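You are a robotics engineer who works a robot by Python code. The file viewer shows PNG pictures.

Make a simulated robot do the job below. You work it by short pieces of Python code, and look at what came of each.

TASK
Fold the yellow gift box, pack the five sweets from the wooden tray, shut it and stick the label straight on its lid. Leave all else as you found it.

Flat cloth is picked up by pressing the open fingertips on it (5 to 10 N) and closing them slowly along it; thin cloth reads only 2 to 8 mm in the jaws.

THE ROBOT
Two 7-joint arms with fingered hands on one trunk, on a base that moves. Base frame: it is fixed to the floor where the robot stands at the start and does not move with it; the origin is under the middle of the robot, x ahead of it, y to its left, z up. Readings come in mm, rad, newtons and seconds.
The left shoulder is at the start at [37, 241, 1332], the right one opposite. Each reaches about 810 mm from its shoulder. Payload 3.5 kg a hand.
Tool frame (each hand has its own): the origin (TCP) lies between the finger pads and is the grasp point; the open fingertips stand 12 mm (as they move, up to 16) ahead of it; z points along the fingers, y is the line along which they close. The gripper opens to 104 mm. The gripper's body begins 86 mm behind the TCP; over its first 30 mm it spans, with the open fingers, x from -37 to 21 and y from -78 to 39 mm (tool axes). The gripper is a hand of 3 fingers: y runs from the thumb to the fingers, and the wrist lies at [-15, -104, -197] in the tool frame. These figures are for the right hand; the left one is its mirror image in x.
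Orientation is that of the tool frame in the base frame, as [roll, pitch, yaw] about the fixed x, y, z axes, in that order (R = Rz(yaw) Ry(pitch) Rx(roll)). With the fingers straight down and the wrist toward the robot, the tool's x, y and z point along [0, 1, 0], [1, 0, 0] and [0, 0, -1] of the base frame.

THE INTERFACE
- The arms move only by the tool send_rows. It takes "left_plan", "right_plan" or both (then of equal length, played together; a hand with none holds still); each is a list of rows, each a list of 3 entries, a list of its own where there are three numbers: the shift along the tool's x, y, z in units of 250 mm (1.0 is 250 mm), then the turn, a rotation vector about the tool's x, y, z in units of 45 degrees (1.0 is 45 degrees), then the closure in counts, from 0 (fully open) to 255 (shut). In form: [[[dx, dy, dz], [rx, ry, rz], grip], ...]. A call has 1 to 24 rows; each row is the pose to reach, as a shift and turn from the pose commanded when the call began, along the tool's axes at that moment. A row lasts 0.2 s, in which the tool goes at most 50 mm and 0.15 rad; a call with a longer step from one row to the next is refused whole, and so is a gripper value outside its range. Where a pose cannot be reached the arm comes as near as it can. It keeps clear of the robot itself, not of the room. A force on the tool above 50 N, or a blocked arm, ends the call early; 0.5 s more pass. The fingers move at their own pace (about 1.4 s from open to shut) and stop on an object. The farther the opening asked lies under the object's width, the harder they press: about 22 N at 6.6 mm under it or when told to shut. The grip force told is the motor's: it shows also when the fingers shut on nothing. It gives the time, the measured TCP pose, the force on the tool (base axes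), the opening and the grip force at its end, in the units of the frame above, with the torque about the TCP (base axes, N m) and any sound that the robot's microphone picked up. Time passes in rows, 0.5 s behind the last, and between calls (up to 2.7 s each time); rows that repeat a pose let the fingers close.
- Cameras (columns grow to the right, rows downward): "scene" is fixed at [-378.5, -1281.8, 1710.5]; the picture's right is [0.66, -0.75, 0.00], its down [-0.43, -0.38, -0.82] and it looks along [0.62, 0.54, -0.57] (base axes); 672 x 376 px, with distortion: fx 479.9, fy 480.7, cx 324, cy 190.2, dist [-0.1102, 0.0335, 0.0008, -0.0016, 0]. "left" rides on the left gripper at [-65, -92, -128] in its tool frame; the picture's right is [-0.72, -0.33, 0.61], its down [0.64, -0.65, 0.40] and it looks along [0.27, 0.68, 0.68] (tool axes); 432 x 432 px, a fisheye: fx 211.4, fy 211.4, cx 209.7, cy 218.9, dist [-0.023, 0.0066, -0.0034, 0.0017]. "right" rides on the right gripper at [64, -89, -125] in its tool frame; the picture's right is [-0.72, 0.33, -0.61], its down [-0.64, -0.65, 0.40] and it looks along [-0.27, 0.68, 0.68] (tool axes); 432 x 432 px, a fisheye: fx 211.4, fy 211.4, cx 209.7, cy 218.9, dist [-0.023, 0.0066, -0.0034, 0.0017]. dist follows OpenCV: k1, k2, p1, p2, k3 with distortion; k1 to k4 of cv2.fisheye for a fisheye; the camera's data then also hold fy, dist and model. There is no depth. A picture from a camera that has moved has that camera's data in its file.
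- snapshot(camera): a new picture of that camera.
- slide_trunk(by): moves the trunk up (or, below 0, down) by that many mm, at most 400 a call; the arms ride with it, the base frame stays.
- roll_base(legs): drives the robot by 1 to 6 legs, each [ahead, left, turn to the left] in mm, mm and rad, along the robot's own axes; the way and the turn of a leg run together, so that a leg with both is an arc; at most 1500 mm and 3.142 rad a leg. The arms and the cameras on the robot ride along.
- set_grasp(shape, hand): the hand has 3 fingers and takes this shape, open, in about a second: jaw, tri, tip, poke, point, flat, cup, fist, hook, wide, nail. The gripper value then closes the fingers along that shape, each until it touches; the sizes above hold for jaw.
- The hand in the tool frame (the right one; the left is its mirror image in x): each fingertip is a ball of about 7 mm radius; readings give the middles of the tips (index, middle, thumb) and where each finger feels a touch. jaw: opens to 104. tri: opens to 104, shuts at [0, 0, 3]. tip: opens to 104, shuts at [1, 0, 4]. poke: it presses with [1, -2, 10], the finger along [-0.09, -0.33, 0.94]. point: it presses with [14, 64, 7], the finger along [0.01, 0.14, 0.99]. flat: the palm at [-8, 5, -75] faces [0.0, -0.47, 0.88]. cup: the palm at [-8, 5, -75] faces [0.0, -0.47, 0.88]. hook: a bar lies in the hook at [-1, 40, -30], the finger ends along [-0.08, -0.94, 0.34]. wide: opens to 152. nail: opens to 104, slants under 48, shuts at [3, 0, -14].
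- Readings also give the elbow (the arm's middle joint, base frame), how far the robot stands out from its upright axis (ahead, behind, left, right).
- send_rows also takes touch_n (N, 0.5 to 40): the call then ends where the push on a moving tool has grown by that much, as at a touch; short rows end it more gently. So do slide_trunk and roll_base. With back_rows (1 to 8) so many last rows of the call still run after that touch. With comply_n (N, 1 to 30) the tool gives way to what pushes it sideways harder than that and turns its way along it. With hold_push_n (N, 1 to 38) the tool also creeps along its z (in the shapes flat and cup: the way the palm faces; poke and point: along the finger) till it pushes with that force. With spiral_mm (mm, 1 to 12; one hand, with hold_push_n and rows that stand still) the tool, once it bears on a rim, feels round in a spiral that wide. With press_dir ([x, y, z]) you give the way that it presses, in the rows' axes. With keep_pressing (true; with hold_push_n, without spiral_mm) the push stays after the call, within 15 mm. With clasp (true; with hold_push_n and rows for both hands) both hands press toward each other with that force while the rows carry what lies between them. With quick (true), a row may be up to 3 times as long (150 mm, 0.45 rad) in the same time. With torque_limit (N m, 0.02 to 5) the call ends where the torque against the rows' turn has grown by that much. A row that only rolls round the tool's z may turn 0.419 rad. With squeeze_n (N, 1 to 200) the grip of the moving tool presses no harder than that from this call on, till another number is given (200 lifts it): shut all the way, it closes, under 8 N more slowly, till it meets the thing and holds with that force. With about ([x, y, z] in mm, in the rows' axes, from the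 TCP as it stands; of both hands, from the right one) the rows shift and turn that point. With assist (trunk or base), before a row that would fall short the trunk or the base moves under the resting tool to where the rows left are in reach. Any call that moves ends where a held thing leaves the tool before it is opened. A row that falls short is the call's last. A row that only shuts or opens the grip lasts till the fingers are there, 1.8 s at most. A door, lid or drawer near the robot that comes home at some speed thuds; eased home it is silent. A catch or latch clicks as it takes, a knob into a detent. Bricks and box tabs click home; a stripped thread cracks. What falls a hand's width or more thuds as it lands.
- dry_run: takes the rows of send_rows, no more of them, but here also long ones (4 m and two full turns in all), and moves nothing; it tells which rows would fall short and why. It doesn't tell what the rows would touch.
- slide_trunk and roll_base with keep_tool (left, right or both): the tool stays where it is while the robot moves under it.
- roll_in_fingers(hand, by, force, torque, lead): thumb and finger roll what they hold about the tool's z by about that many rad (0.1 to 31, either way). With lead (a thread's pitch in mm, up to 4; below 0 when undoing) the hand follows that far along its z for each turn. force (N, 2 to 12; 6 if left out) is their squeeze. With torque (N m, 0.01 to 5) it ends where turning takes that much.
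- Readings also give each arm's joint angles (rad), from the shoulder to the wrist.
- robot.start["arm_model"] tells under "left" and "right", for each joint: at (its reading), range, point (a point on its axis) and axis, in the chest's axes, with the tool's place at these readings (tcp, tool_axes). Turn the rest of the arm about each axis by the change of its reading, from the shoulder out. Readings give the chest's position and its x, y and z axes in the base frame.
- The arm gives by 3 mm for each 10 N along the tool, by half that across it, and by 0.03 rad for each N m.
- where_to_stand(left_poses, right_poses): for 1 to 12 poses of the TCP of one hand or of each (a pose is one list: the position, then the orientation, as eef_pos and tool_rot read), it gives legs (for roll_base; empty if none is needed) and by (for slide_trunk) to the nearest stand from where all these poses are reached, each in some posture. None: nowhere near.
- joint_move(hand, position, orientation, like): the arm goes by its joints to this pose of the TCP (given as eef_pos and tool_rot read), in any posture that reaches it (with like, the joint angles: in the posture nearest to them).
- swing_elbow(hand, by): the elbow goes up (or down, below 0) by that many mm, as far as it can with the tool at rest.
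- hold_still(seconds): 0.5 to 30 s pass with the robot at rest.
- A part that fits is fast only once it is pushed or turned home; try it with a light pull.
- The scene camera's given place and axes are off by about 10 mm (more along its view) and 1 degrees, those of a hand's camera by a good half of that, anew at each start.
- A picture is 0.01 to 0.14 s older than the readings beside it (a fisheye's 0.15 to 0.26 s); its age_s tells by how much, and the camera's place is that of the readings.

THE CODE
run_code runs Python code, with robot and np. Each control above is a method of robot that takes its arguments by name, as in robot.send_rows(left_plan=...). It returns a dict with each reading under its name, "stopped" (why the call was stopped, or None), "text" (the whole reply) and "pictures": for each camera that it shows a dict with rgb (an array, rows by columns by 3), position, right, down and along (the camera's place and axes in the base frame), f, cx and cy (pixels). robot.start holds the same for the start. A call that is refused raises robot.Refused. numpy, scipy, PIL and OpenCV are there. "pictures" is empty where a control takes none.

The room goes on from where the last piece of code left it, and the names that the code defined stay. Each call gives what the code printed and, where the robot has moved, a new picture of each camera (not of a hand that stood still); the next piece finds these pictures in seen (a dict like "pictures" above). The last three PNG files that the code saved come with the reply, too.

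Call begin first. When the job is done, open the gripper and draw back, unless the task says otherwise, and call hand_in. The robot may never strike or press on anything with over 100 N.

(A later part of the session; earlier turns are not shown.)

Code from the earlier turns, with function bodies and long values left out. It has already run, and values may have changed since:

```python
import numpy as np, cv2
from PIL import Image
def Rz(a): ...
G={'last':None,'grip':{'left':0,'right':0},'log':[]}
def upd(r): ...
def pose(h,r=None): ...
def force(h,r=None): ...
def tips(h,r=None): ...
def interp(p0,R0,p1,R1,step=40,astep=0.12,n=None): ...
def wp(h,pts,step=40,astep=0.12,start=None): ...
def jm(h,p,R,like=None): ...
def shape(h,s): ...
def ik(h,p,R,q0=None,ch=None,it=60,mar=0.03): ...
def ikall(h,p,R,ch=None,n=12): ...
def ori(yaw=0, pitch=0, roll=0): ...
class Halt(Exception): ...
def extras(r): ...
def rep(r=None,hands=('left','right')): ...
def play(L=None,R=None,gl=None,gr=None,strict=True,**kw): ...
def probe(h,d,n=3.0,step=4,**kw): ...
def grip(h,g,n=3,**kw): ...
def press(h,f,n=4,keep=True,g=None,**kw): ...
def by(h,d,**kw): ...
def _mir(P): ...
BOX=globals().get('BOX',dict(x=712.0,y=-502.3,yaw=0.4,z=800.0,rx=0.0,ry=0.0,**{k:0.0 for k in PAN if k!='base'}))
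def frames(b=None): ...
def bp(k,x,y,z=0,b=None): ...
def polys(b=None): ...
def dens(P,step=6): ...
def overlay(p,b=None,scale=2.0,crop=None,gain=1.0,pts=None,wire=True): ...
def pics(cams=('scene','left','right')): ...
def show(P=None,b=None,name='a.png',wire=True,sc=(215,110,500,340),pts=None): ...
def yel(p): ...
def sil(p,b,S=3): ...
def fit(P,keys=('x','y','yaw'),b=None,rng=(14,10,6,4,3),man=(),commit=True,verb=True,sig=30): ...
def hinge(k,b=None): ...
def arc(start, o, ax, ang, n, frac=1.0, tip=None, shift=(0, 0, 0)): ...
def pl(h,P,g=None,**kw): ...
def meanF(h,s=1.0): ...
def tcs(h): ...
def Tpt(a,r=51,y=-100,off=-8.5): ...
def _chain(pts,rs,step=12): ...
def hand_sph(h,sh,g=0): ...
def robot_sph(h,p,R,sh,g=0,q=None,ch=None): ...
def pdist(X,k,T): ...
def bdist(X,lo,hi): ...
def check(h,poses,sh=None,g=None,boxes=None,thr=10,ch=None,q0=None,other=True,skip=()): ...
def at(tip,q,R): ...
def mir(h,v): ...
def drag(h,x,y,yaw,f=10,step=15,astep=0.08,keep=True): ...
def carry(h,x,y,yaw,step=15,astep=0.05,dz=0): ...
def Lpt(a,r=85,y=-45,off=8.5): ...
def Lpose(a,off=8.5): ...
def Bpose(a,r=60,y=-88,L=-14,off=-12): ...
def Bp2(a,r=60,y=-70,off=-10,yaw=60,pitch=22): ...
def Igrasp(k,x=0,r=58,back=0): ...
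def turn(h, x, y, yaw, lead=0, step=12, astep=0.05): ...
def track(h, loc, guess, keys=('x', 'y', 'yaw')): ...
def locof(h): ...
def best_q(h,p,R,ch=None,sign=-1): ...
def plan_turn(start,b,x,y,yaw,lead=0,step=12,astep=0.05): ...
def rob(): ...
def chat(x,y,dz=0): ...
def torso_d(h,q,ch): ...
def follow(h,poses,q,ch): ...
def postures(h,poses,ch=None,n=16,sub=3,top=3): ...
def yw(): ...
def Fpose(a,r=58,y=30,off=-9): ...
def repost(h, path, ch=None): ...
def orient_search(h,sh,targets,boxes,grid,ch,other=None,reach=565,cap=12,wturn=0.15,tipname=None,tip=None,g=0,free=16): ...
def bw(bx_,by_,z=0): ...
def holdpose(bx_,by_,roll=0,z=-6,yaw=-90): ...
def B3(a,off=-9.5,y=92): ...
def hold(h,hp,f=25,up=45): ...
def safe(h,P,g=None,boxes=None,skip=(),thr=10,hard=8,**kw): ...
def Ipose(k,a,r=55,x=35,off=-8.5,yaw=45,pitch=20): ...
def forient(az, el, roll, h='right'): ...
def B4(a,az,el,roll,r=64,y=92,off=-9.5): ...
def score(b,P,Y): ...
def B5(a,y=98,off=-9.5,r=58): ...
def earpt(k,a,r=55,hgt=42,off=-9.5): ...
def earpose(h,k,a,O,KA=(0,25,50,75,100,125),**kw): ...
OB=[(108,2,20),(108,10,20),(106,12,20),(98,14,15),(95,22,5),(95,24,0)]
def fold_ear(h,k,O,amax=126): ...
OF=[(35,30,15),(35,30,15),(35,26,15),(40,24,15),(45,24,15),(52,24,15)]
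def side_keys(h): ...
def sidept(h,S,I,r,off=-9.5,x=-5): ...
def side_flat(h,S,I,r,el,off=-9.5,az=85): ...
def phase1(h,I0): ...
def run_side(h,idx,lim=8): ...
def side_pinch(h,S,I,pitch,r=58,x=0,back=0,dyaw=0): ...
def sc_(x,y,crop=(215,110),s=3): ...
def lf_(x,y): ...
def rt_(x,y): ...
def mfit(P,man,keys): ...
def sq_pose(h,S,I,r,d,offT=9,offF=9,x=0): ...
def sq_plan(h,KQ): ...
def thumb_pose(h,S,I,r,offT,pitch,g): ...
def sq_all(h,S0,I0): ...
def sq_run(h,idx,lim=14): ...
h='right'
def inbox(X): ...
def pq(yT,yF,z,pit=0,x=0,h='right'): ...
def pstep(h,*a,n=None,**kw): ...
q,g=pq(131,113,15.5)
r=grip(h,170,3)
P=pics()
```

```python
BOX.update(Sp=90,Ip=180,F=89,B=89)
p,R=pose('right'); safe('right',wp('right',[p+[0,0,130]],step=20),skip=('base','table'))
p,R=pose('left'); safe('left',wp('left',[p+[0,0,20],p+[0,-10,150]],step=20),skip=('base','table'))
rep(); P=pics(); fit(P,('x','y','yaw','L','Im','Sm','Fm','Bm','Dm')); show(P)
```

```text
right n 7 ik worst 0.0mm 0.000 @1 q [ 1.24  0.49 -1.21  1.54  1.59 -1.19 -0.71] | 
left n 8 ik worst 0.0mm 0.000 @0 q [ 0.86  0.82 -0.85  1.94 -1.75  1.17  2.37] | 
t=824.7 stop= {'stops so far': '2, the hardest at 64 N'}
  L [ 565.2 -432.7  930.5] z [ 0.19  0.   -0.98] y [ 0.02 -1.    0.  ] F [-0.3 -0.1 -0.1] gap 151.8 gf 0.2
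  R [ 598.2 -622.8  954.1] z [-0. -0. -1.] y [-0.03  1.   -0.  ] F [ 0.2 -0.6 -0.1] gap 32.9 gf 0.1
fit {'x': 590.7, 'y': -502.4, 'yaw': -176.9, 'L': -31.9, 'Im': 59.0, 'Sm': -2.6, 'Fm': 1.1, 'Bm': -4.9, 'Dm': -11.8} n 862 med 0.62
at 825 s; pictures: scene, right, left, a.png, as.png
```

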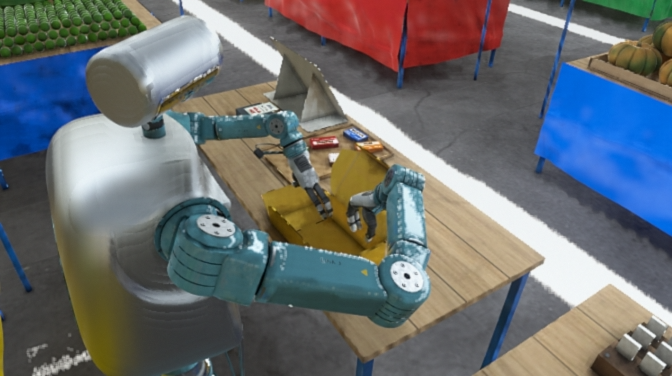

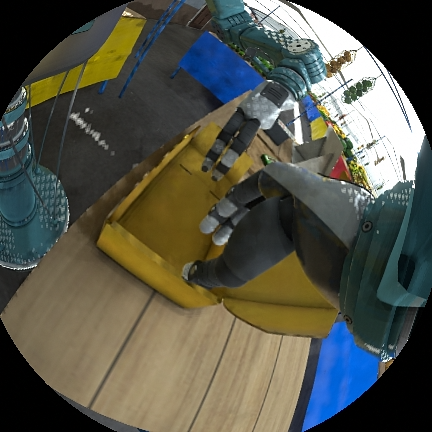

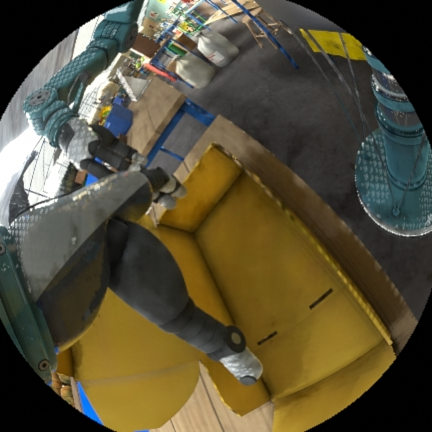

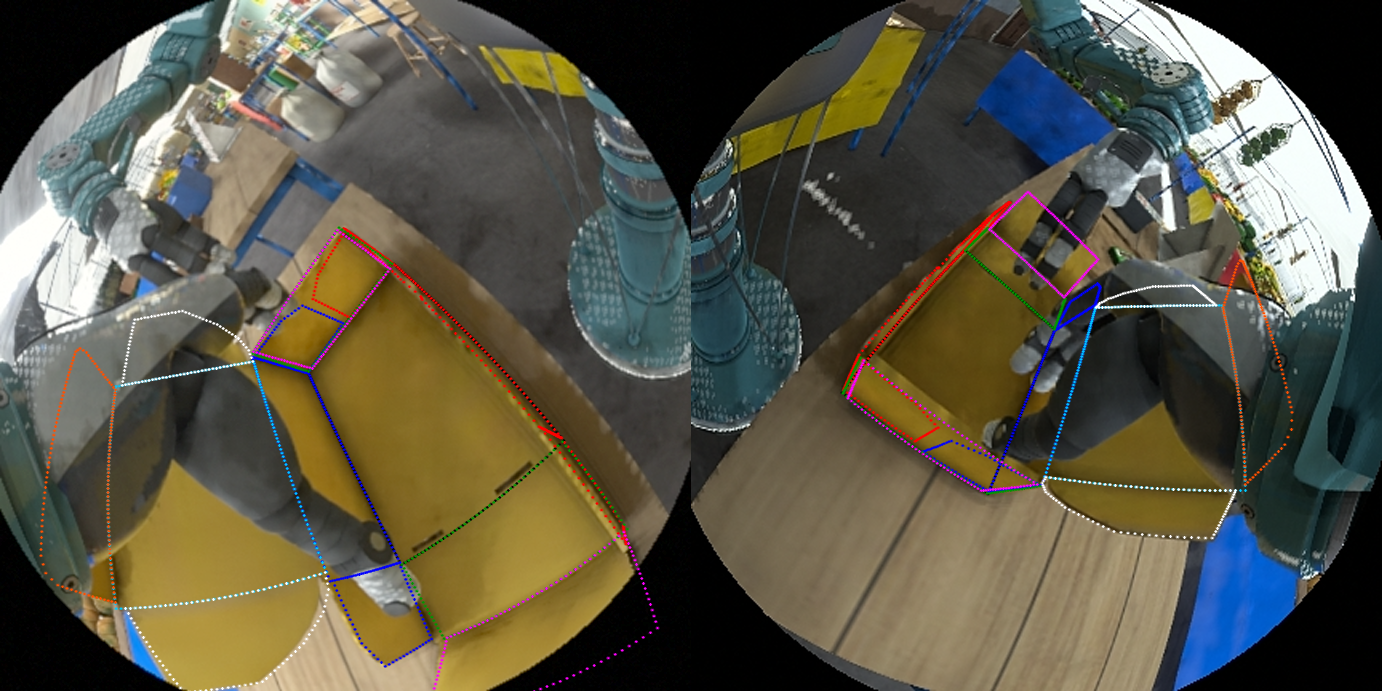

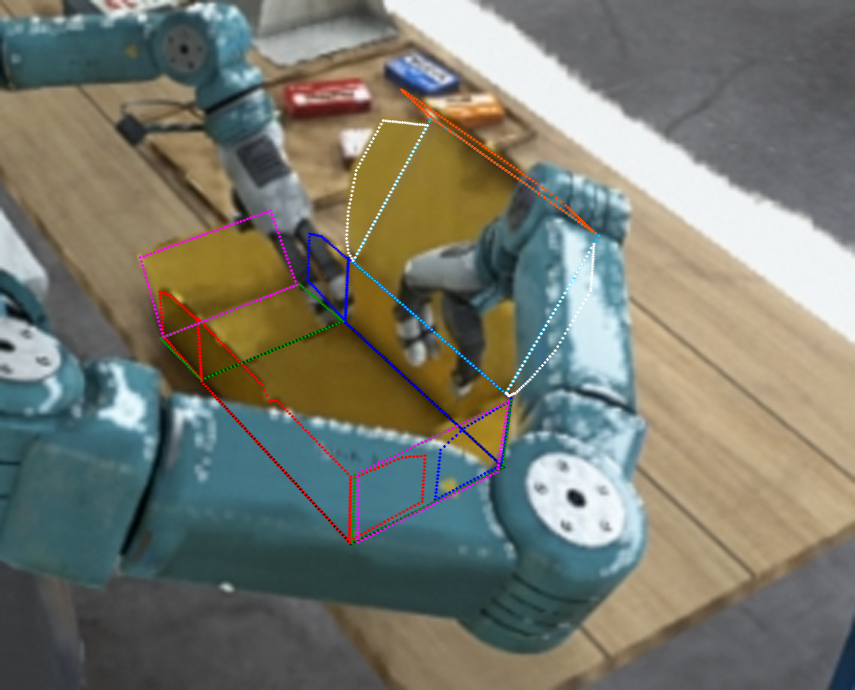

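```python
BOX.update(Sm=0,Im=54,Fm=0,Bm=-2,Dm=-5,L=-33)
print(rob())
angs=[0,25,50,75,100,115,126]
def rhold(bx_,by_,g=40,yaw=90,pitch=0,roll=0,z=0):
    R=ori(yaw+yw(),pitch,roll); return at((0,0,4),bw(bx_,by_,8.5+z),R)
for k,O,xs in (('Bm',OB,(200,240,280)),('Fm',OF,(120,160,200))):
    for x in xs:
        ch=chat(x,-430); path=[earpose('left',k,0,O,off=-24)]+[earpose('left',k,a,O) for a in angs]
        print(k,x); q=postures('left',path,ch,sub=1,top=2)
        if q is not None:
            hp=rhold(10,55); qs=ikall('right',*hp,ch)
            oth=robot_sph('right',*hp,'jaw',40,qs[0][1] if qs else None,ch)
            check('left',path,sh='point',g=0,boxes=[dict(BOX,**{k:a}) for a in [0]+angs],ch=ch,q0=q,other=oth,thr=8)
            print('  right',[(round(m,2),np.round(q_,2).tolist()) for m,q_ in qs[:2]])
```

```text
[ 1.18550944e+02 -5.74974498e+02 -3.85941763e-03]
Bm 200
  none
Bm 240
  left mar 0.35 torso 173 [ 1.14  0.3  -1.07  0.64 -1.44  1.66  1.65] -> [ 0.62  0.7  -0.96  1.58 -1.25  0.91  1.75]
  left mar 0.34 torso 172 [ 1.13  0.3  -1.05  0.64  1.68 -1.66 -1.49] -> [ 0.53  0.65 -0.82  1.58  1.79 -0.99 -1.37]
left n 8 ik worst 0.2mm 0.000 @5 q [ 0.61  0.7  -0.96  1.58 -1.25  0.91  1.75] | index-Bm 1@3, thumb-Im 2@3
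  right [(0.58, [0.87, 0.87, -1.34, 1.93, 1.39, -0.86, -0.77]), (0.58, [0.3, 0.54, -0.53, 1.93, 1.11, -1.42, -0.97])]
Bm 280
  left mar 0.42 torso 185 [ 1.02  0.47 -1.06  1.04 -1.42  1.6   1.84] -> [ 0.54  0.79 -0.98  1.74 -1.29  0.82  1.79]
  left mar 0.41 torso 179 [ 1.01  0.47 -1.05  1.04  1.72 -1.6  -1.3 ] -> [ 0.46  0.74 -0.86  1.74  1.78 -0.89 -1.33]
left n 8 ik worst 0.1mm 0.000 @5 q [ 0.54  0.79 -0.98  1.74 -1.29  0.82  1.79] | index-Bm 1@3, thumb-Im 2@3
  right [(0.44, [0.83, 0.94, -1.38, 2.07, 1.28, -0.82, -0.66]), (0.44, [0.17, 0.57, -0.5, 2.07, 1.06, -1.41, -0.93])]
Fm 120
  left mar 0.44 torso 97 [-0.48  0.35 -0.05  2.08  1.34 -0.6  -0.98] -> [ 0.07  0.37 -0.3   1.81  1.18 -0.89 -0.73]
  left mar 0.44 torso 96 [-0.49  0.31 -0.02  2.08  1.33 -0.64 -1.  ] -> [ 0.06  0.34 -0.28  1.81  1.17 -0.92 -0.74]
left n 8 ik worst 0.1mm 0.000 @3 q [ 0.07  0.36 -0.3   1.81  1.18 -0.9  -0.73] | middle-Im -3@3, index-Fm 1@2
  right [(0.98, [1.0, 0.62, -1.24, 1.41, 1.63, -1.03, -1.1]), (0.6, [0.67, 0.41, -0.63, 1.41, 1.22, -1.4, -1.16])]
Fm 160
  left mar 0.38 torso 91 [-0.47  0.85 -0.46  2.13  1.05 -0.01 -0.46] -> [ 0.06  0.64 -0.56  1.94  1.21 -0.6  -0.55]
  left mar 0.38 torso 91 [-0.47  0.85 -0.47  2.13  0.73 -0.01 -0.14] -> [ 0.29  0.82 -0.9   1.94  1.18 -0.35 -0.33]
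left n 8 ik worst 0.0mm 0.000 @4 q [ 0.06  0.63 -0.56  1.94  1.21 -0.6  -0.55] | middle-Im -3@3, index-Fm 1@2, cam-torso 7@0
  right [(0.91, [0.95, 0.72, -1.27, 1.6, 1.57, -0.97, -0.99]), (0.59, [0.54, 0.46, -0.59, 1.6, 1.18, -1.42, -1.08])]
Fm 200
  left mar 0.34 torso 87 [-0.18  1.13 -1.03  2.17 -1.59 -0.43  2.27] -> [ 0.69  0.99 -1.53  2.05 -0.38 -0.16  1.39]
  left mar 0.34 torso 82 [-0.62  0.87 -0.45  2.17 -2.31 -0.07  2.82] -> [-0.21  0.37 -0.25  2.05 -2.02  0.87  2.4 ]
left n 8 ik worst 0.1mm 0.000 @4 q [ 0.69  0.99 -1.53  2.05 -0.38 -0.16  1.4 ] | middle-Im -3@3, index-Fm 1@2, cam-torso 5@3
  right [(0.74, [0.91, 0.8, -1.31, 1.78, 1.49, -0.91, -0.88]), (0.57, [0.42, 0.49, -0.54, 1.78, 1.14, -1.43, -1.02])]
at 825 s; pictures: none, as the robot has not moved
```

```python
KA=(0,25,50,75,100,125)
hp=rhold(10,55)
for k,x,gr in (('Bm',260,[(-y,p_,-r_) for y in range(70,131,10) for p_ in range(-10,36,6) for r_ in range(-10,36,7)]),('Fm',140,[(-y,p_,-r_) for y in range(10,81,10) for p_ in range(5,42,6) for r_ in range(-10,36,7)])):
    ch=chat(x,-430); qs=ikall('right',*hp,ch); oth=np.vstack(list(robot_sph('right',*hp,'jaw',40,qs[0][1],ch).values()))
    for r_,hg in ((55,42),(48,50)):
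        tg=[earpt(k,0,r_,hg,-24)]+[earpt(k,a,r_,hg) for a in KA]
        print(k,r_,hg); orient_search('left','point',tg,[dict(BOX,**{k:a}) for a in (0,)+KA],[(a+yw(),b,c) for a,b,c in gr],ch,other=oth)
```

```text
Bm 55 42
point [((-76, -10, -32), 24), ((-76, -10, -32), 12), ((-76, -10, -32), 12), ((-76, -4, -25), 11), ((-66, 2, -25), 11), ((-66, 14, -25), 12), ((-66, 20, -18), 10)]
Bm 48 50
point [((-66, -4, -32), 20), ((-66, -4, -32), 10), ((-66, -4, -25), 11), ((-66, 2, -25), 11), ((-66, 8, -18), 12), ((-66, 14, -18), 12), ((-66, 20, -18), 10)]
Fm 55 42
point [((-26, 23, -4), 24), ((-26, 23, -4), 10), ((-26, 23, -4), 13), ((-26, 23, -4), 12), ((-26, 23, -11), 13), ((-26, 23, -18), 12), ((-36, 23, -18), 9)]
Fm 48 50
point [((-36, 29, 3), 26), ((-36, 29, 3), 11), ((-36, 29, 3), 15), ((-36, 29, 3), 13), ((-36, 29, -4), 14), ((-36, 29, -11), 13), ((-36, 29, -18), 9)]
at 825 s; pictures: none, as the robot has not moved
```

```python
OBL=[(79,-10,32),(79,-10,32),(79,-4,25),(72,2,25),(69,14,22),(69,20,18)]
OFL=[(39,29,-3),(39,29,-3),(39,29,-3),(39,29,4),(39,29,11),(39,29,18)]
p,R=pose('left'); safe('left',wp('left',[p+[0,20,40],(np.array([540,-250,1000.]),R)],step=30))
shape('left','point')
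def drive(x,y,keep=None,**kw):
    a=rob(); d=Rz(-a[2])[:2,:2]@(np.array([x,y])-a[:2])
    k={} if keep is None else {'keep_tool':keep}
    r=upd(robot.roll_base(legs=[[float(d[0]),float(d[1]),float(-a[2])]],**k,**kw)); print('drive',np.round(rob(),3),r['stopped'],{k:v for k,v in extras(r).items() if 'touch' not in k}); return r
drive(270,-430,'right'); rep()
path=[earpose('left','Bm',0,OBL,off=-24)]+[earpose('left','Bm',a,OBL) for a in angs]
q=postures('left',path,sub=1,top=4)
```

```text
left n 8 ik worst 0.0mm 0.000 @2 q [ 0.76  1.32 -0.63  1.88 -1.23  1.23  1.92] | 
drive [ 2.68877e+02 -4.32859e+02 -2.00000e-03] None {'stops so far': '2, the hardest at 64 N'}
t=833.3 stop= {'stops so far': '2, the hardest at 64 N'}
  L [ 691.3 -102.5 1000.6] z [ 0.19  0.   -0.98] y [ 0.02 -1.    0.  ] F [-0.4  0.2 -0.6] gap 0.2 gf 0.1
  R [ 600.1 -623.6  954.1] z [-0. -0. -1.] y [-0.03  1.   -0.  ] F [-0.2 -0.2 -0.2] gap 32.9 gf 0.1
  left mar 0.49 torso 163 [ 0.87  0.59 -0.9   1.3   1.61 -1.52 -0.63] -> [ 0.32  0.78 -0.79  1.85  1.61 -0.76 -0.8 ]
  left mar 0.37 torso 169 [ 0.9   0.61 -0.96  1.3  -1.5   1.49  2.51] -> [ 0.42  0.84 -0.93  1.85 -1.46  0.66  2.33]
  left mar 0.37 torso 180 [ 1.6   0.6  -2.22  1.3  -0.56  0.95  2.17] -> [ 1.05  0.93 -1.77  1.85 -0.76  0.26  1.89]
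  left mar 0.15 torso 127 [ 0.66  0.32 -0.33  1.3   1.14 -1.87 -0.7 ] -> [ 0.08  0.47 -0.34  1.85  1.36 -1.15 -0.85]
at 833 s; pictures: scene, left
```

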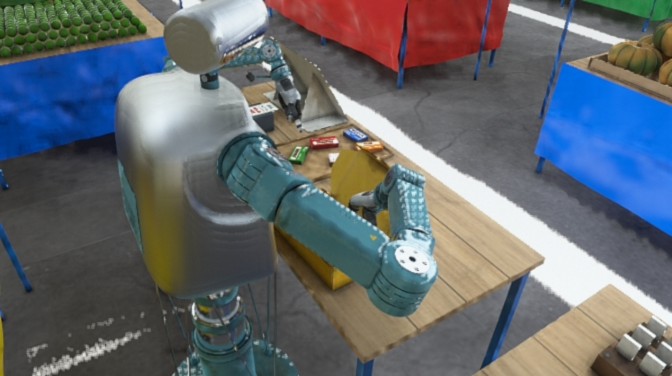

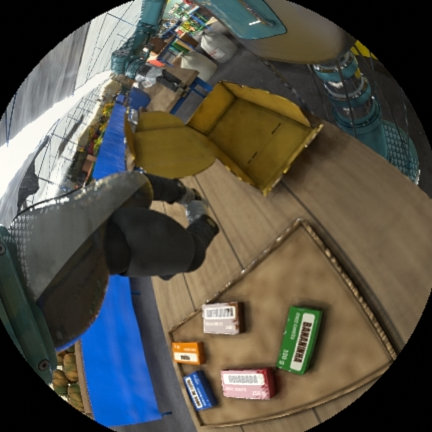

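```python
SW=[pics(('left',))['left']]
tp=(np.array([620,-130,1030.]),ori(-80,0,0))
for m,q_ in ikall('left',*tp)[:5]: print(round(m,2),np.round(q_,2))
qq,e,a=ik('left',*tp,q0=[0.6,0.9,-0.8,1.9,1.5,-1.1,-0.7]); print(np.round(qq,2),e,a)
safe('left',wp('left',[tp]))
r=jm('left',*tp,like=qq); rep(); print(G['last']['left_joint angles'])
SW.append(pics(('left',))['left'])
```

```text
0.38 [ 0.64  1.5  -0.52  2.14 -1.13  1.18  2.27]
0.38 [ 0.31  1.31 -0.07  2.14 -1.25  1.37  2.34]
0.38 [ 1.72  1.53 -1.63  2.14 -1.08  1.12  2.23]
0.11 [ 0.38  0.81  0.2   2.14  1.64 -1.9  -0.69]
0.05 [ 0.4   0.75  0.22  2.14  1.61 -1.96 -0.69]
[ 0.61  1.49 -0.47  2.14  2.01 -1.19 -0.87] 0.007751314096498922 5.818861099013345e-05
left n 3 ik worst 0.0mm 0.000 @0 q [ 0.66  1.5  -0.53  2.14 -1.13  1.18  2.27] | 
t=838.5 stop= {'stops so far': '2, the hardest at 64 N'}
  L [ 619.9 -130.4 1029. ] z [ 0.  0. -1.] y [ 0.17 -0.99 -0.  ] F [ 0.2 -0.6  0.3] gap 0.2 gf 0.2
  R [ 600.3 -623.3  954. ] z [-0. -0. -1.] y [-0.03  1.   -0.  ] F [ 0.3 -0.3  0. ] gap 32.9 gf 0.1
[0.641, 1.489, -0.492, 2.142, 2.004, -1.197, -0.86]
at 839 s; pictures: scene, left
```

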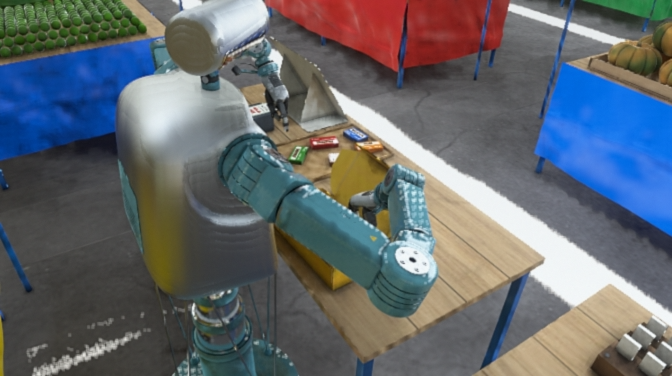

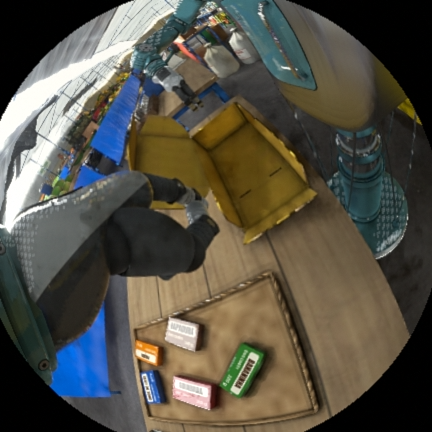

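```python
P=pics(('left','right')); fit(P,('x','y','yaw','L','Im','Fm','Bm','Dm')); show(P,sc=None)
hp=rhold(10,48)
safe('right',wp('right',[(hp[0]+[0,0,125],hp[1])],step=20),g=45)
safe('right',wp('right',[(hp[0]+[0,0,14],hp[1])],step=20),skip=('base','table'))
probe('right',[0,0,-25],3,4); press('right',22); rep(); print(inbox(tips('right')))
```

```text
fit {'x': 589.8, 'y': -502.5, 'yaw': -177.1, 'L': -32.5, 'Im': 43.8, 'Fm': 1.8, 'Bm': -2.2, 'Dm': -5.9} n 682 med 0.78
right n 4 ik worst 0.0mm 0.000 @1 q [ 1.02  0.99 -1.19  2.31  1.46 -1.07 -0.45] | 
right n 6 ik worst 0.0mm 0.000 @5 q [ 0.81  0.92 -1.3   2.09  1.29 -0.89 -0.63] | 
t=844.4 stop= {'left_mean force': [-0.03, 0.04, 0.07], 'right_mean force': [-2.67, -1.45, 17.1], 'right_still pressing with': 22, 'right_touch': [None, [-8.1, 48.8, 10.8], [3.7, -59.0, 9.4]], 'stops so far': '2, the hardest at 64 N'}
  L [ 618.6 -130.1 1030. ] z [ 0.  0. -1.] y [ 0.17 -0.98 -0.  ] F [-0.1  0.2 -0.1] gap 0.2 gf 0.0
  R [ 582.6 -550.2  812.8] z [ 0.01  0.02 -1.  ] y [-0.05  1.    0.02] F [-3.  -3.3 23.4] gap 84.3 gf 0.1
[[15.7 -3.2  8. ]
 [-0.  -1.1  9.1]
 [ 9.9 99.7  7.8]]
at 844 s; pictures: scene, right, a.png
```

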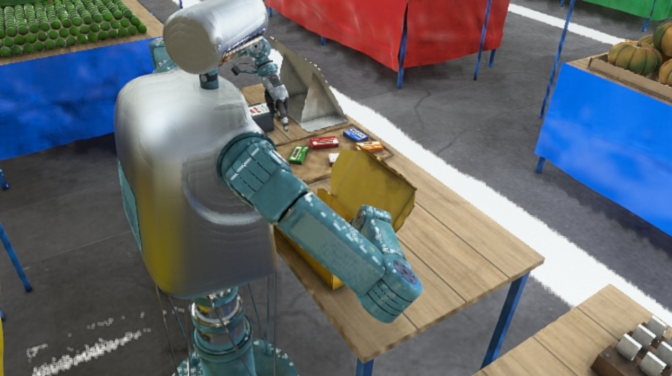

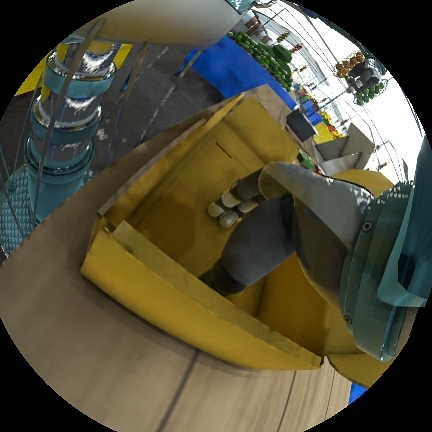

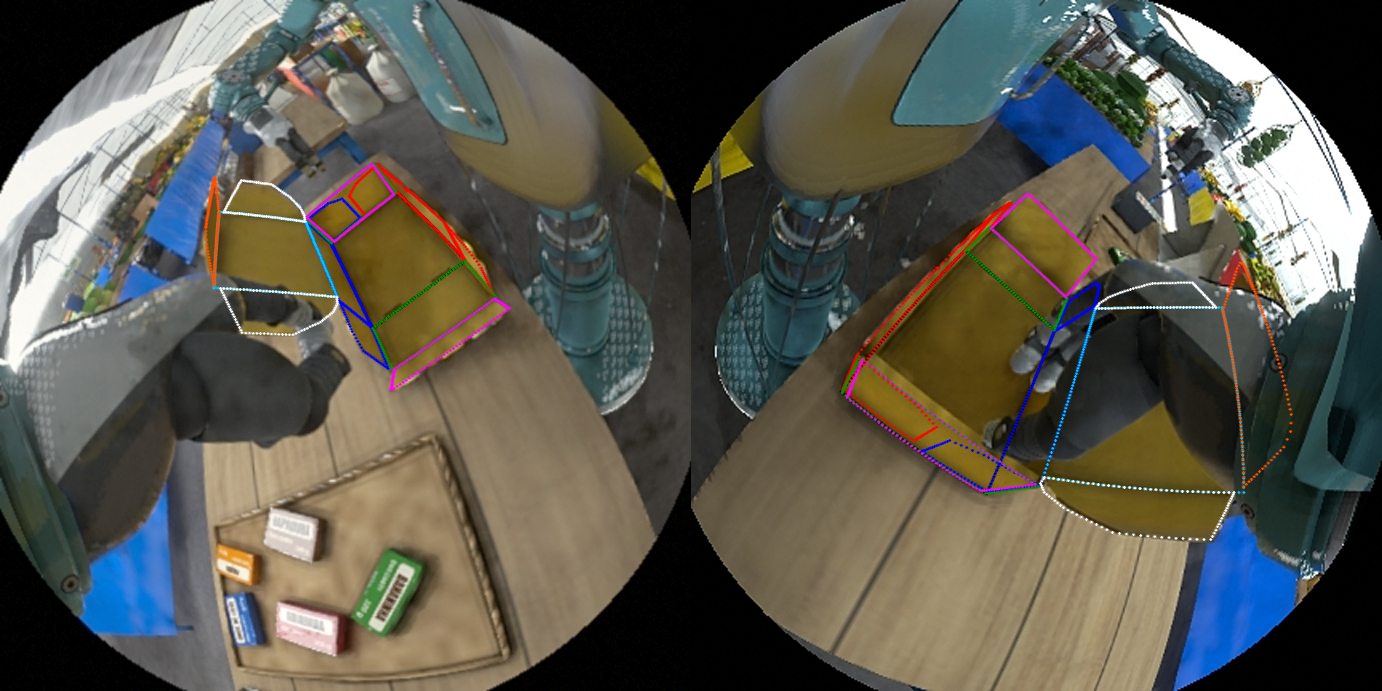

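```python
BOX.update(Im=48)
ap=earpose('left','Bm',0,OBL,off=-24)
safe('left',wp('left',[(ap[0]+[0,110,130],ap[1]),(ap[0]+[0,50,30],ap[1]),ap],step=25),thr=16)
rep(); P=pics(('left','right')); fit(P,('x','y','yaw','Bm')); show(P,sc=None,pts=tips('left'))
```

```text
left n 13 ik worst 0.1mm 0.001 @0 q [ 0.97  0.62 -1.08  1.28  1.72 -1.43 -0.64] | index-Bm 13@12
t=848.3 stop= {'right_still pressing with': 22, 'right_touch': [None, [-8.2, 48.1, 10.7], [3.8, -55.5, 10.5]], 'stops so far': '2, the hardest at 64 N'}
  L [ 687.1 -254.7  847.5] z [-0.55  0.01 -0.83] y [ 0.24 -0.95 -0.17] F [0.3 0.2 0.5] gap 0.2 gf 0.0
  R [ 582.9 -550.   813.1] z [ 0.    0.01 -1.  ] y [-0.05  1.    0.01] F [-1.7  1.6 20.9] gap 86.2 gf 1.2
fit {'x': 591.4, 'y': -501.1, 'yaw': -177.2, 'Bm': -1.0} n 531 med 0.6
at 848 s; pictures: scene, left, a.png
```

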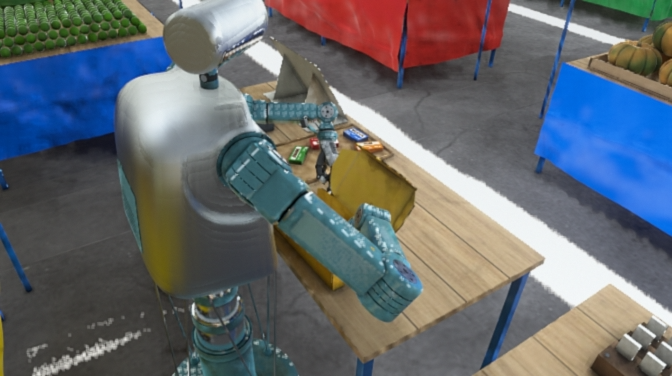

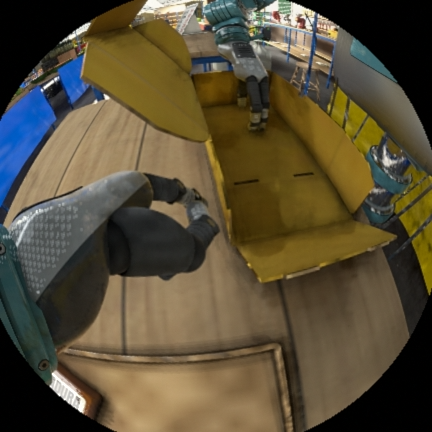

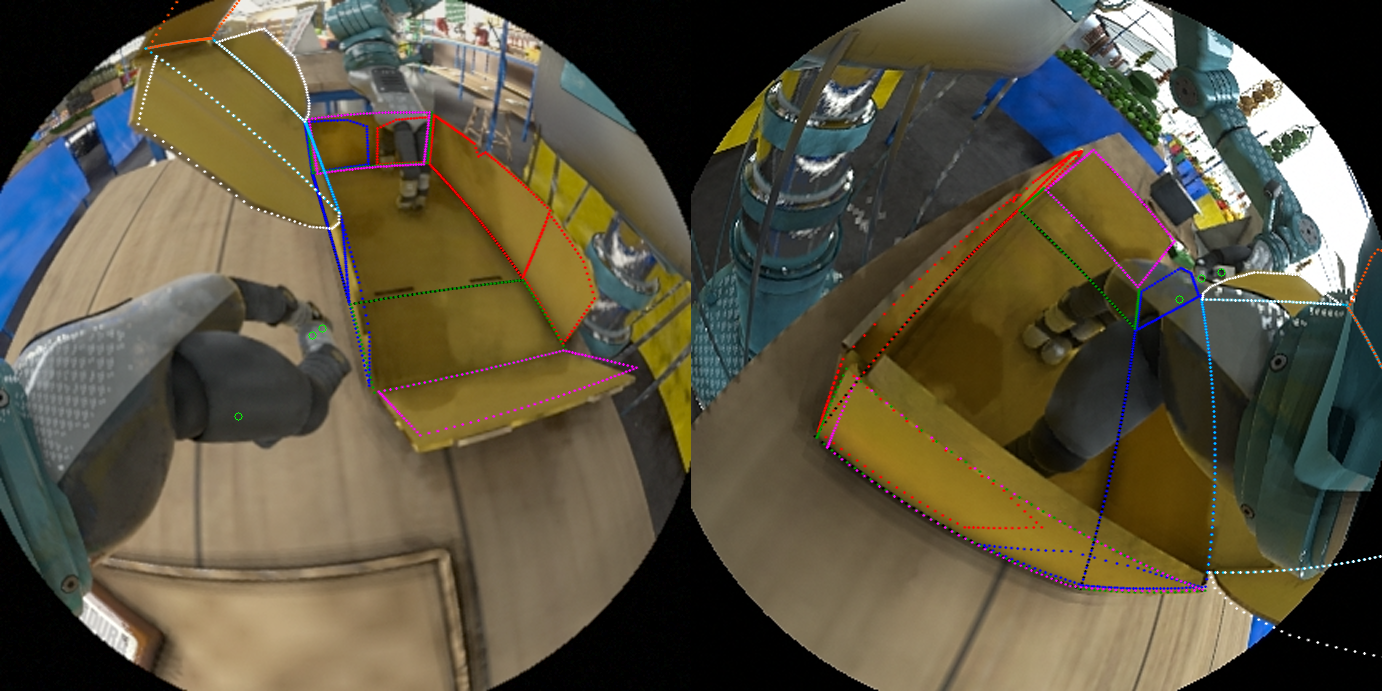

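```python
BOX.update(Im=44)
P=fold_ear('left','Bm',OBL); rep(); show(P,sc=None,pts=tips('left'))
```

```text
left n 7 ik worst 0.1mm 0.000 @2 q [ 0.32  0.76 -0.76  1.84  1.6  -0.79 -0.8 ] | index-Bm 1@0
0 [-0.4  0.2 -0.4] None None 
25 [ 1.2 -0.1 -0.2] [-5.3 -7.2 -1.6] None 
50 [-0.5  1.   0.1] [-5.  -7.4 -5.2] None 
75 [-0.1  0.3  1.1] [-3.4 -6.2 -2.4] None 
100 [ 0.6 -0.   0.2] [ 4.5 -5.8 -5.1] None 
115 [ 0.2  0.8 -0.3] [ 3.2 -6.4 -4. ] None 
126 [-1.5  0.2  0. ] [ 5.4 -6.5 -3.5] None 
fit {'Bm': 151.0, 'B': 89.1} n 729 med 0.7
fit {'Bm': 77.3, 'B': 89.2} n 709 med 0.74
t=859.9 stop= {'right_still pressing with': 22, 'right_touch': [None, [-9.1, 48.0, 11.5], [4.2, -56.3, 9.8]], 'stops so far': '2, the hardest at 64 N'}
  L [ 606.4 -295.1  832.7] z [-0.36 -0.21 -0.91] y [ 0.36 -0.93  0.08] F [ 0.1 -0.6  0.5] gap 95.9 gf 0.1
  R [ 583.  -550.1  813. ] z [ 0.01  0.01 -1.  ] y [-0.05  1.    0.01] F [-1.4  1.2 21.9] gap 85.3 gf 0.4
at 860 s; pictures: scene, left, a.png
```

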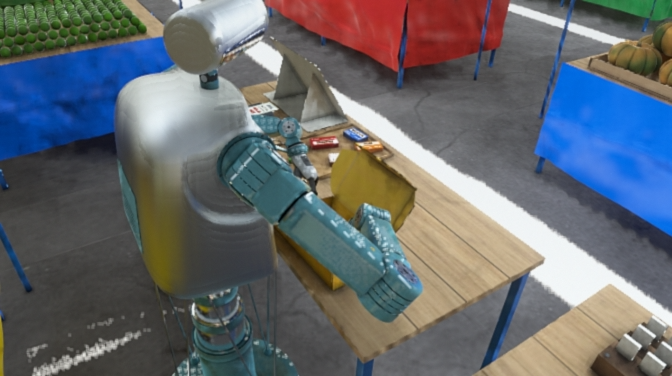

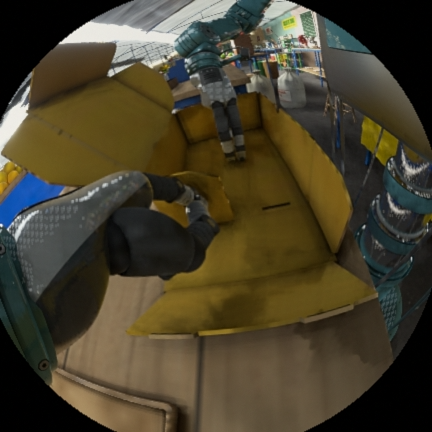

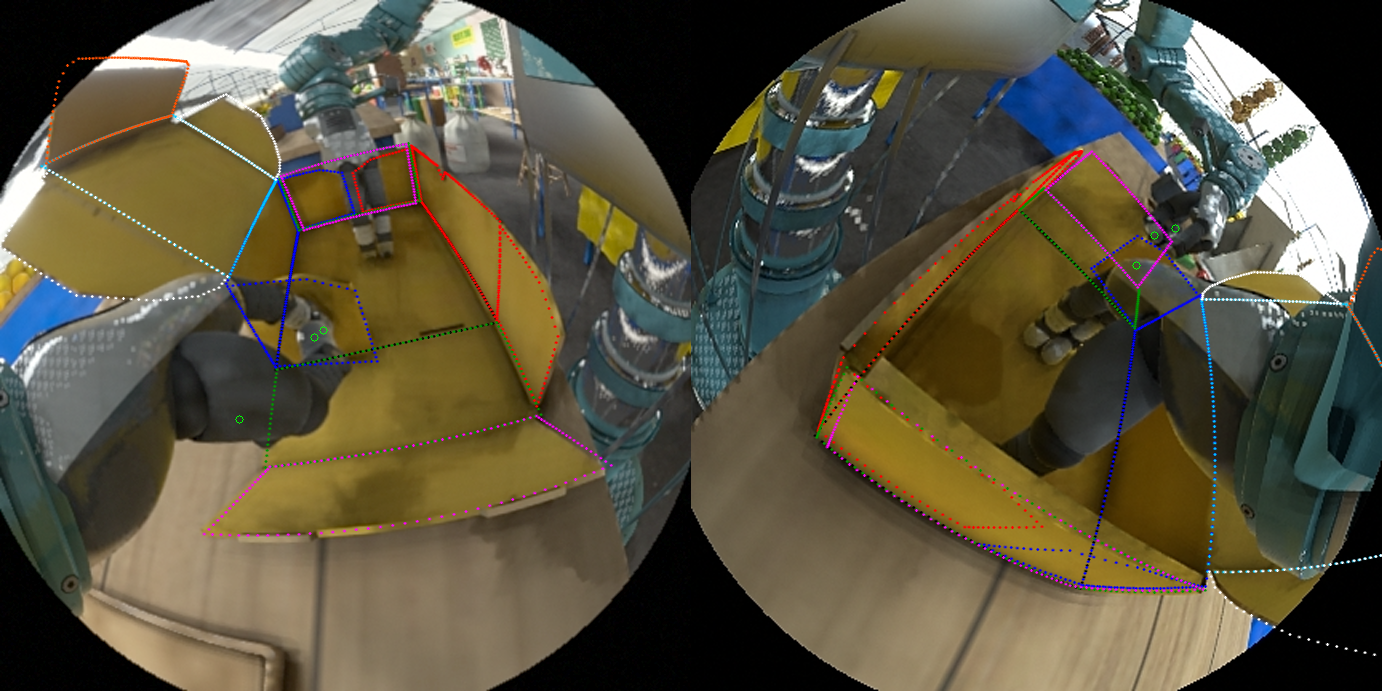

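```python
BOX.update(Bm=88)
p,R=pose('left'); safe('left',wp('left',[p+[0,12,30],p+[-10,40,110]],step=20),thr=12)
P=pics(('left','right')); Image.fromarray(np.hstack([overlay(P['left'],None,3,(130,110,360,340),1.4,None,False),overlay(P['left'],None,3,(130,110,360,340),1.4,None,True)])).save('a.png')
```

```text
left n 7 ik worst 0.0mm 0.000 @2 q [ 0.56  1.03 -0.65  2.07  1.76 -1.2  -0.41] |
at 862 s; pictures: scene, left, a.png
```

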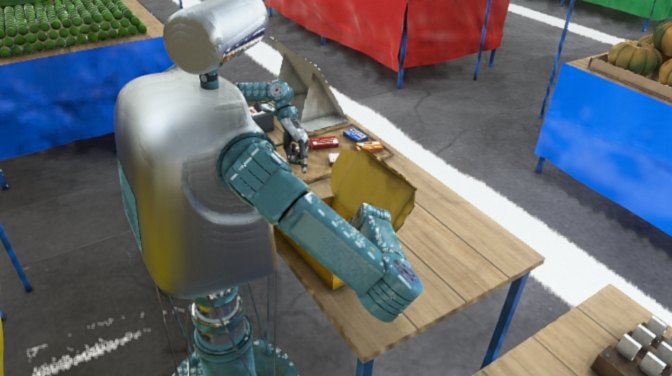

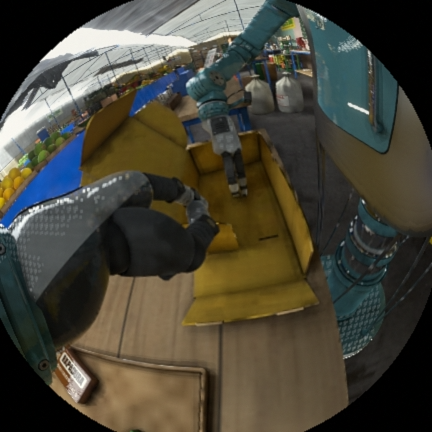

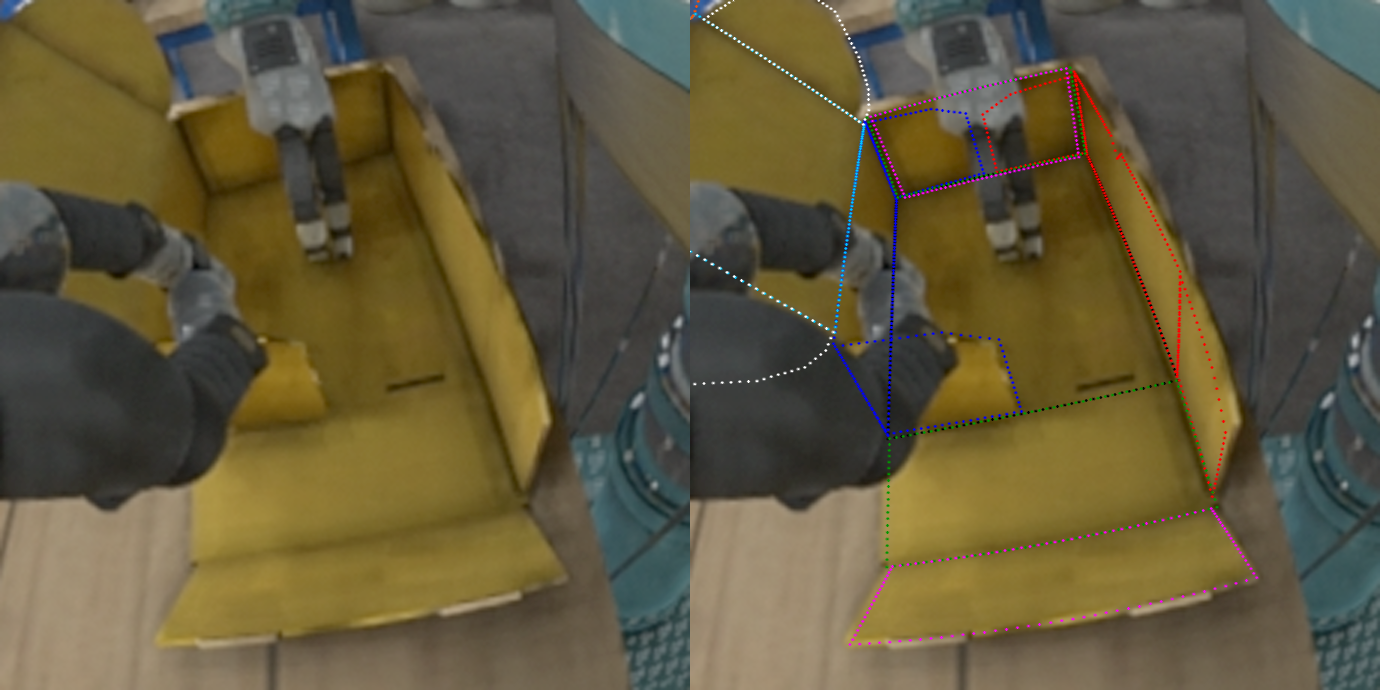

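```python
BOX.update(Bm=86)
fit(P,('x','y','yaw','F','Fm','Im'))
path=[earpose('left','Fm',0,OFL,off=-24)]+[earpose('left','Fm',a,OFL) for a in angs]
for x in (120,140,160):
    print(x); q=postures('left',path,chat(x,-430),sub=1,top=2)
print(path[0][0])
```

```text
fit {'x': 595.5, 'y': -501.4, 'yaw': -176.7, 'F': 85.2, 'Fm': -0.8, 'Im': 44.3} n 560 med 0.64
120
  left mar 0.32 torso 57 [ 0.02  1.01 -1.05  2.2  -0.92 -0.56  1.46] -> [ 0.48  0.83 -1.2   1.89 -0.34 -0.17  1.35]
  left mar 0.32 torso 57 [-0.5   0.53 -0.3   2.2   0.36 -0.29 -0.2 ] -> [ 0.13  0.65 -0.72  1.89  0.91 -0.3  -0.16]
140
  left mar 0.29 torso 51 [-0.01  1.03 -1.09  2.22 -1.01 -0.6   1.52] -> [ 0.42  0.85 -1.19  1.94 -0.43 -0.2   1.4 ]
  left mar 0.29 torso 51 [-0.62  0.36 -0.17  2.22  0.76 -0.36 -0.73] -> [-0.13  0.36 -0.34  1.94  1.07 -0.6  -0.61]
160
  left mar 0.27 torso 47 [-0.04  1.05 -1.13  2.24 -1.1  -0.64  1.56] -> [ 0.36  0.87 -1.18  1.99 -0.52 -0.22  1.45]
  left mar 0.27 torso 47 [-0.68  0.42 -0.21  2.24  0.69 -0.28 -0.66] -> [-0.17  0.44 -0.4   1.99  1.04 -0.52 -0.54]
[ 438.03850562 -286.9134184   811.95291248]
at 862 s; pictures: none, as the robot has not moved
```

```python
BOX.update(x=592,F=84.5,yaw=-177)
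drive(110,-430,'right'); rep()
ap=earpose('left','Fm',0,OFL,off=-24)
safe('left',wp('left',[(ap[0]+[-15,20,110],ap[1]),(ap[0]+[-10,8,40],ap[1]),ap],step=25),thr=16)
rep(); P=pics(('left','right')); fit(P,('x','y','yaw','F','Fm'),commit=False); show(P,sc=None,pts=tips('left'))
```

```text
drive [ 111.908 -422.264    0.   ] None {'right_still pressing with': 22, 'stops so far': '2, the hardest at 64 N'}
t=865.6 stop= {'right_still pressing with': 22, 'right_touch': [None, [-8.6, 48.3, 11.3], [4.5, -55.8, 9.4]], 'stops so far': '2, the hardest at 64 N'}
  L [ 435.3 -252.1  943.7] z [-0.36 -0.22 -0.91] y [ 0.36 -0.93  0.08] F [0.3 0.2 0.2] gap 95.9 gf 0.0
  R [ 583.5 -550.1  812.9] z [ 0.    0.01 -1.  ] y [-0.05  1.    0.01] F [-1.9  1.  21.5] gap 85.4 gf 0.5
left n 13 ik worst 15.7mm 0.069 @7 q [-0.41  0.68 -0.44  2.18 -0.1  -0.27  0.38] | cam-torso -5@10, index-Fm 15@12
Traceback (most recent call last):
  File "code128", line 4, in <module>
    safe('left',wp('left',[(ap[0]+[-15,20,110],ap[1]),(ap[0]+[-10,8,40],ap[1]),ap],step=25),thr=16)
    ~~~~^^^^^^^^^^^^^^^^^^^^^^^^^^^^^^^^^^^^^^^^^^^^^^^^^^^^^^^^^^^^^^^^^^^^^^^^^^^^^^^^^^^^^^^^^^^
  File "code71", line 13, in safe
    if 'every row is in reach' not in t: raise Halt(t)
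                                         ^^^^^^^^^^^^^
Halt: left hand would fall short: row 6, 7, 8, 9 (row 6: joint 4 at its end (1 is at the shoulder); short by 3.0 mm and 0.07 rad; another posture of the arm reaches the last pose; with assist the robot looks for a place from which the rows are in reach)
left fingertips at the last pose, as now bent (base frame): [[346.0, -462.0, 841.0], [309.0, -376.0, 859.0], [317.0, -432.0, 849.0]]
at 866 s; pictures: scene, left
```

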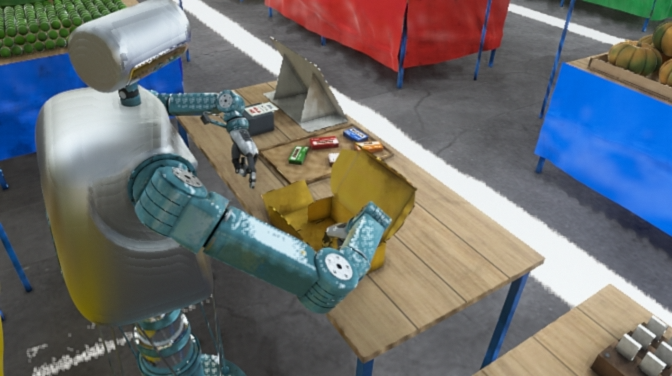

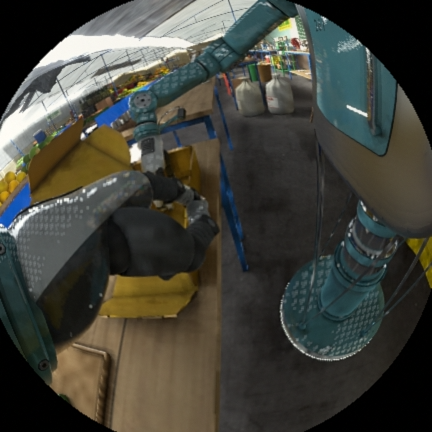

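```python
drive(62,-430,'right'); rep()
ap=earpose('left','Fm',0,OFL,off=-24)
safe('left',wp('left',[(ap[0]+[-20,15,70],ap[1]),(ap[0]+[-10,5,25],ap[1]),ap],step=25),thr=16)
rep(); P=pics(('left','right')); fit(P,('x','y','yaw','F','Fm'),commit=False); show(P,sc=None,pts=tips('left'))
```

```text
drive [ 6.44370e+01 -4.32259e+02 -1.00000e-03] None {'right_still pressing with': 22, 'stops so far': '2, the hardest at 64 N'}
t=867.4 stop= {'right_still pressing with': 22, 'right_touch': [None, [-9.6, 47.9, 10.8], [4.1, -56.4, 9.9]], 'stops so far': '2, the hardest at 64 N'}
  L [ 385.3 -259.4  944.9] z [-0.36 -0.21 -0.91] y [ 0.36 -0.93  0.08] F [ 0.1  0.6 -0.6] gap 95.9 gf 0.1
  R [ 583.3 -549.5  812.8] z [ 0.01  0.01 -1.  ] y [-0.05  1.    0.01] F [-2.   0.6 21.9] gap 85.5 gf 0.3
left n 12 ik worst 0.2mm 0.000 @4 q [-0.23  0.67 -0.45  2.09  0.17 -0.31  0.2 ] | index-Fm 15@11
t=870.2 stop= {'right_still pressing with': 22, 'right_touch': [None, [-8.7, 48.5, 10.8], [3.7, -55.6, 9.8]], 'stops so far': '2, the hardest at 64 N'}
  L [ 435.2 -286.   810.4] z [ 0.42 -0.24 -0.87] y [ 0.71 -0.52  0.48] F [ 0.4 -0.2 -0.4] gap 95.9 gf 0.0
  R [ 583.1 -549.6  812.8] z [ 0.01  0.01 -1.  ] y [-0.05  1.    0.01] F [-0.5  0.7 21.4] gap 85.5 gf 0.5
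fit {'x': 594.2, 'y': -501.1, 'yaw': -177.0, 'F': 86.8, 'Fm': -0.3} n 553 med 0.59
at 870 s; pictures: scene, left, a.png
```

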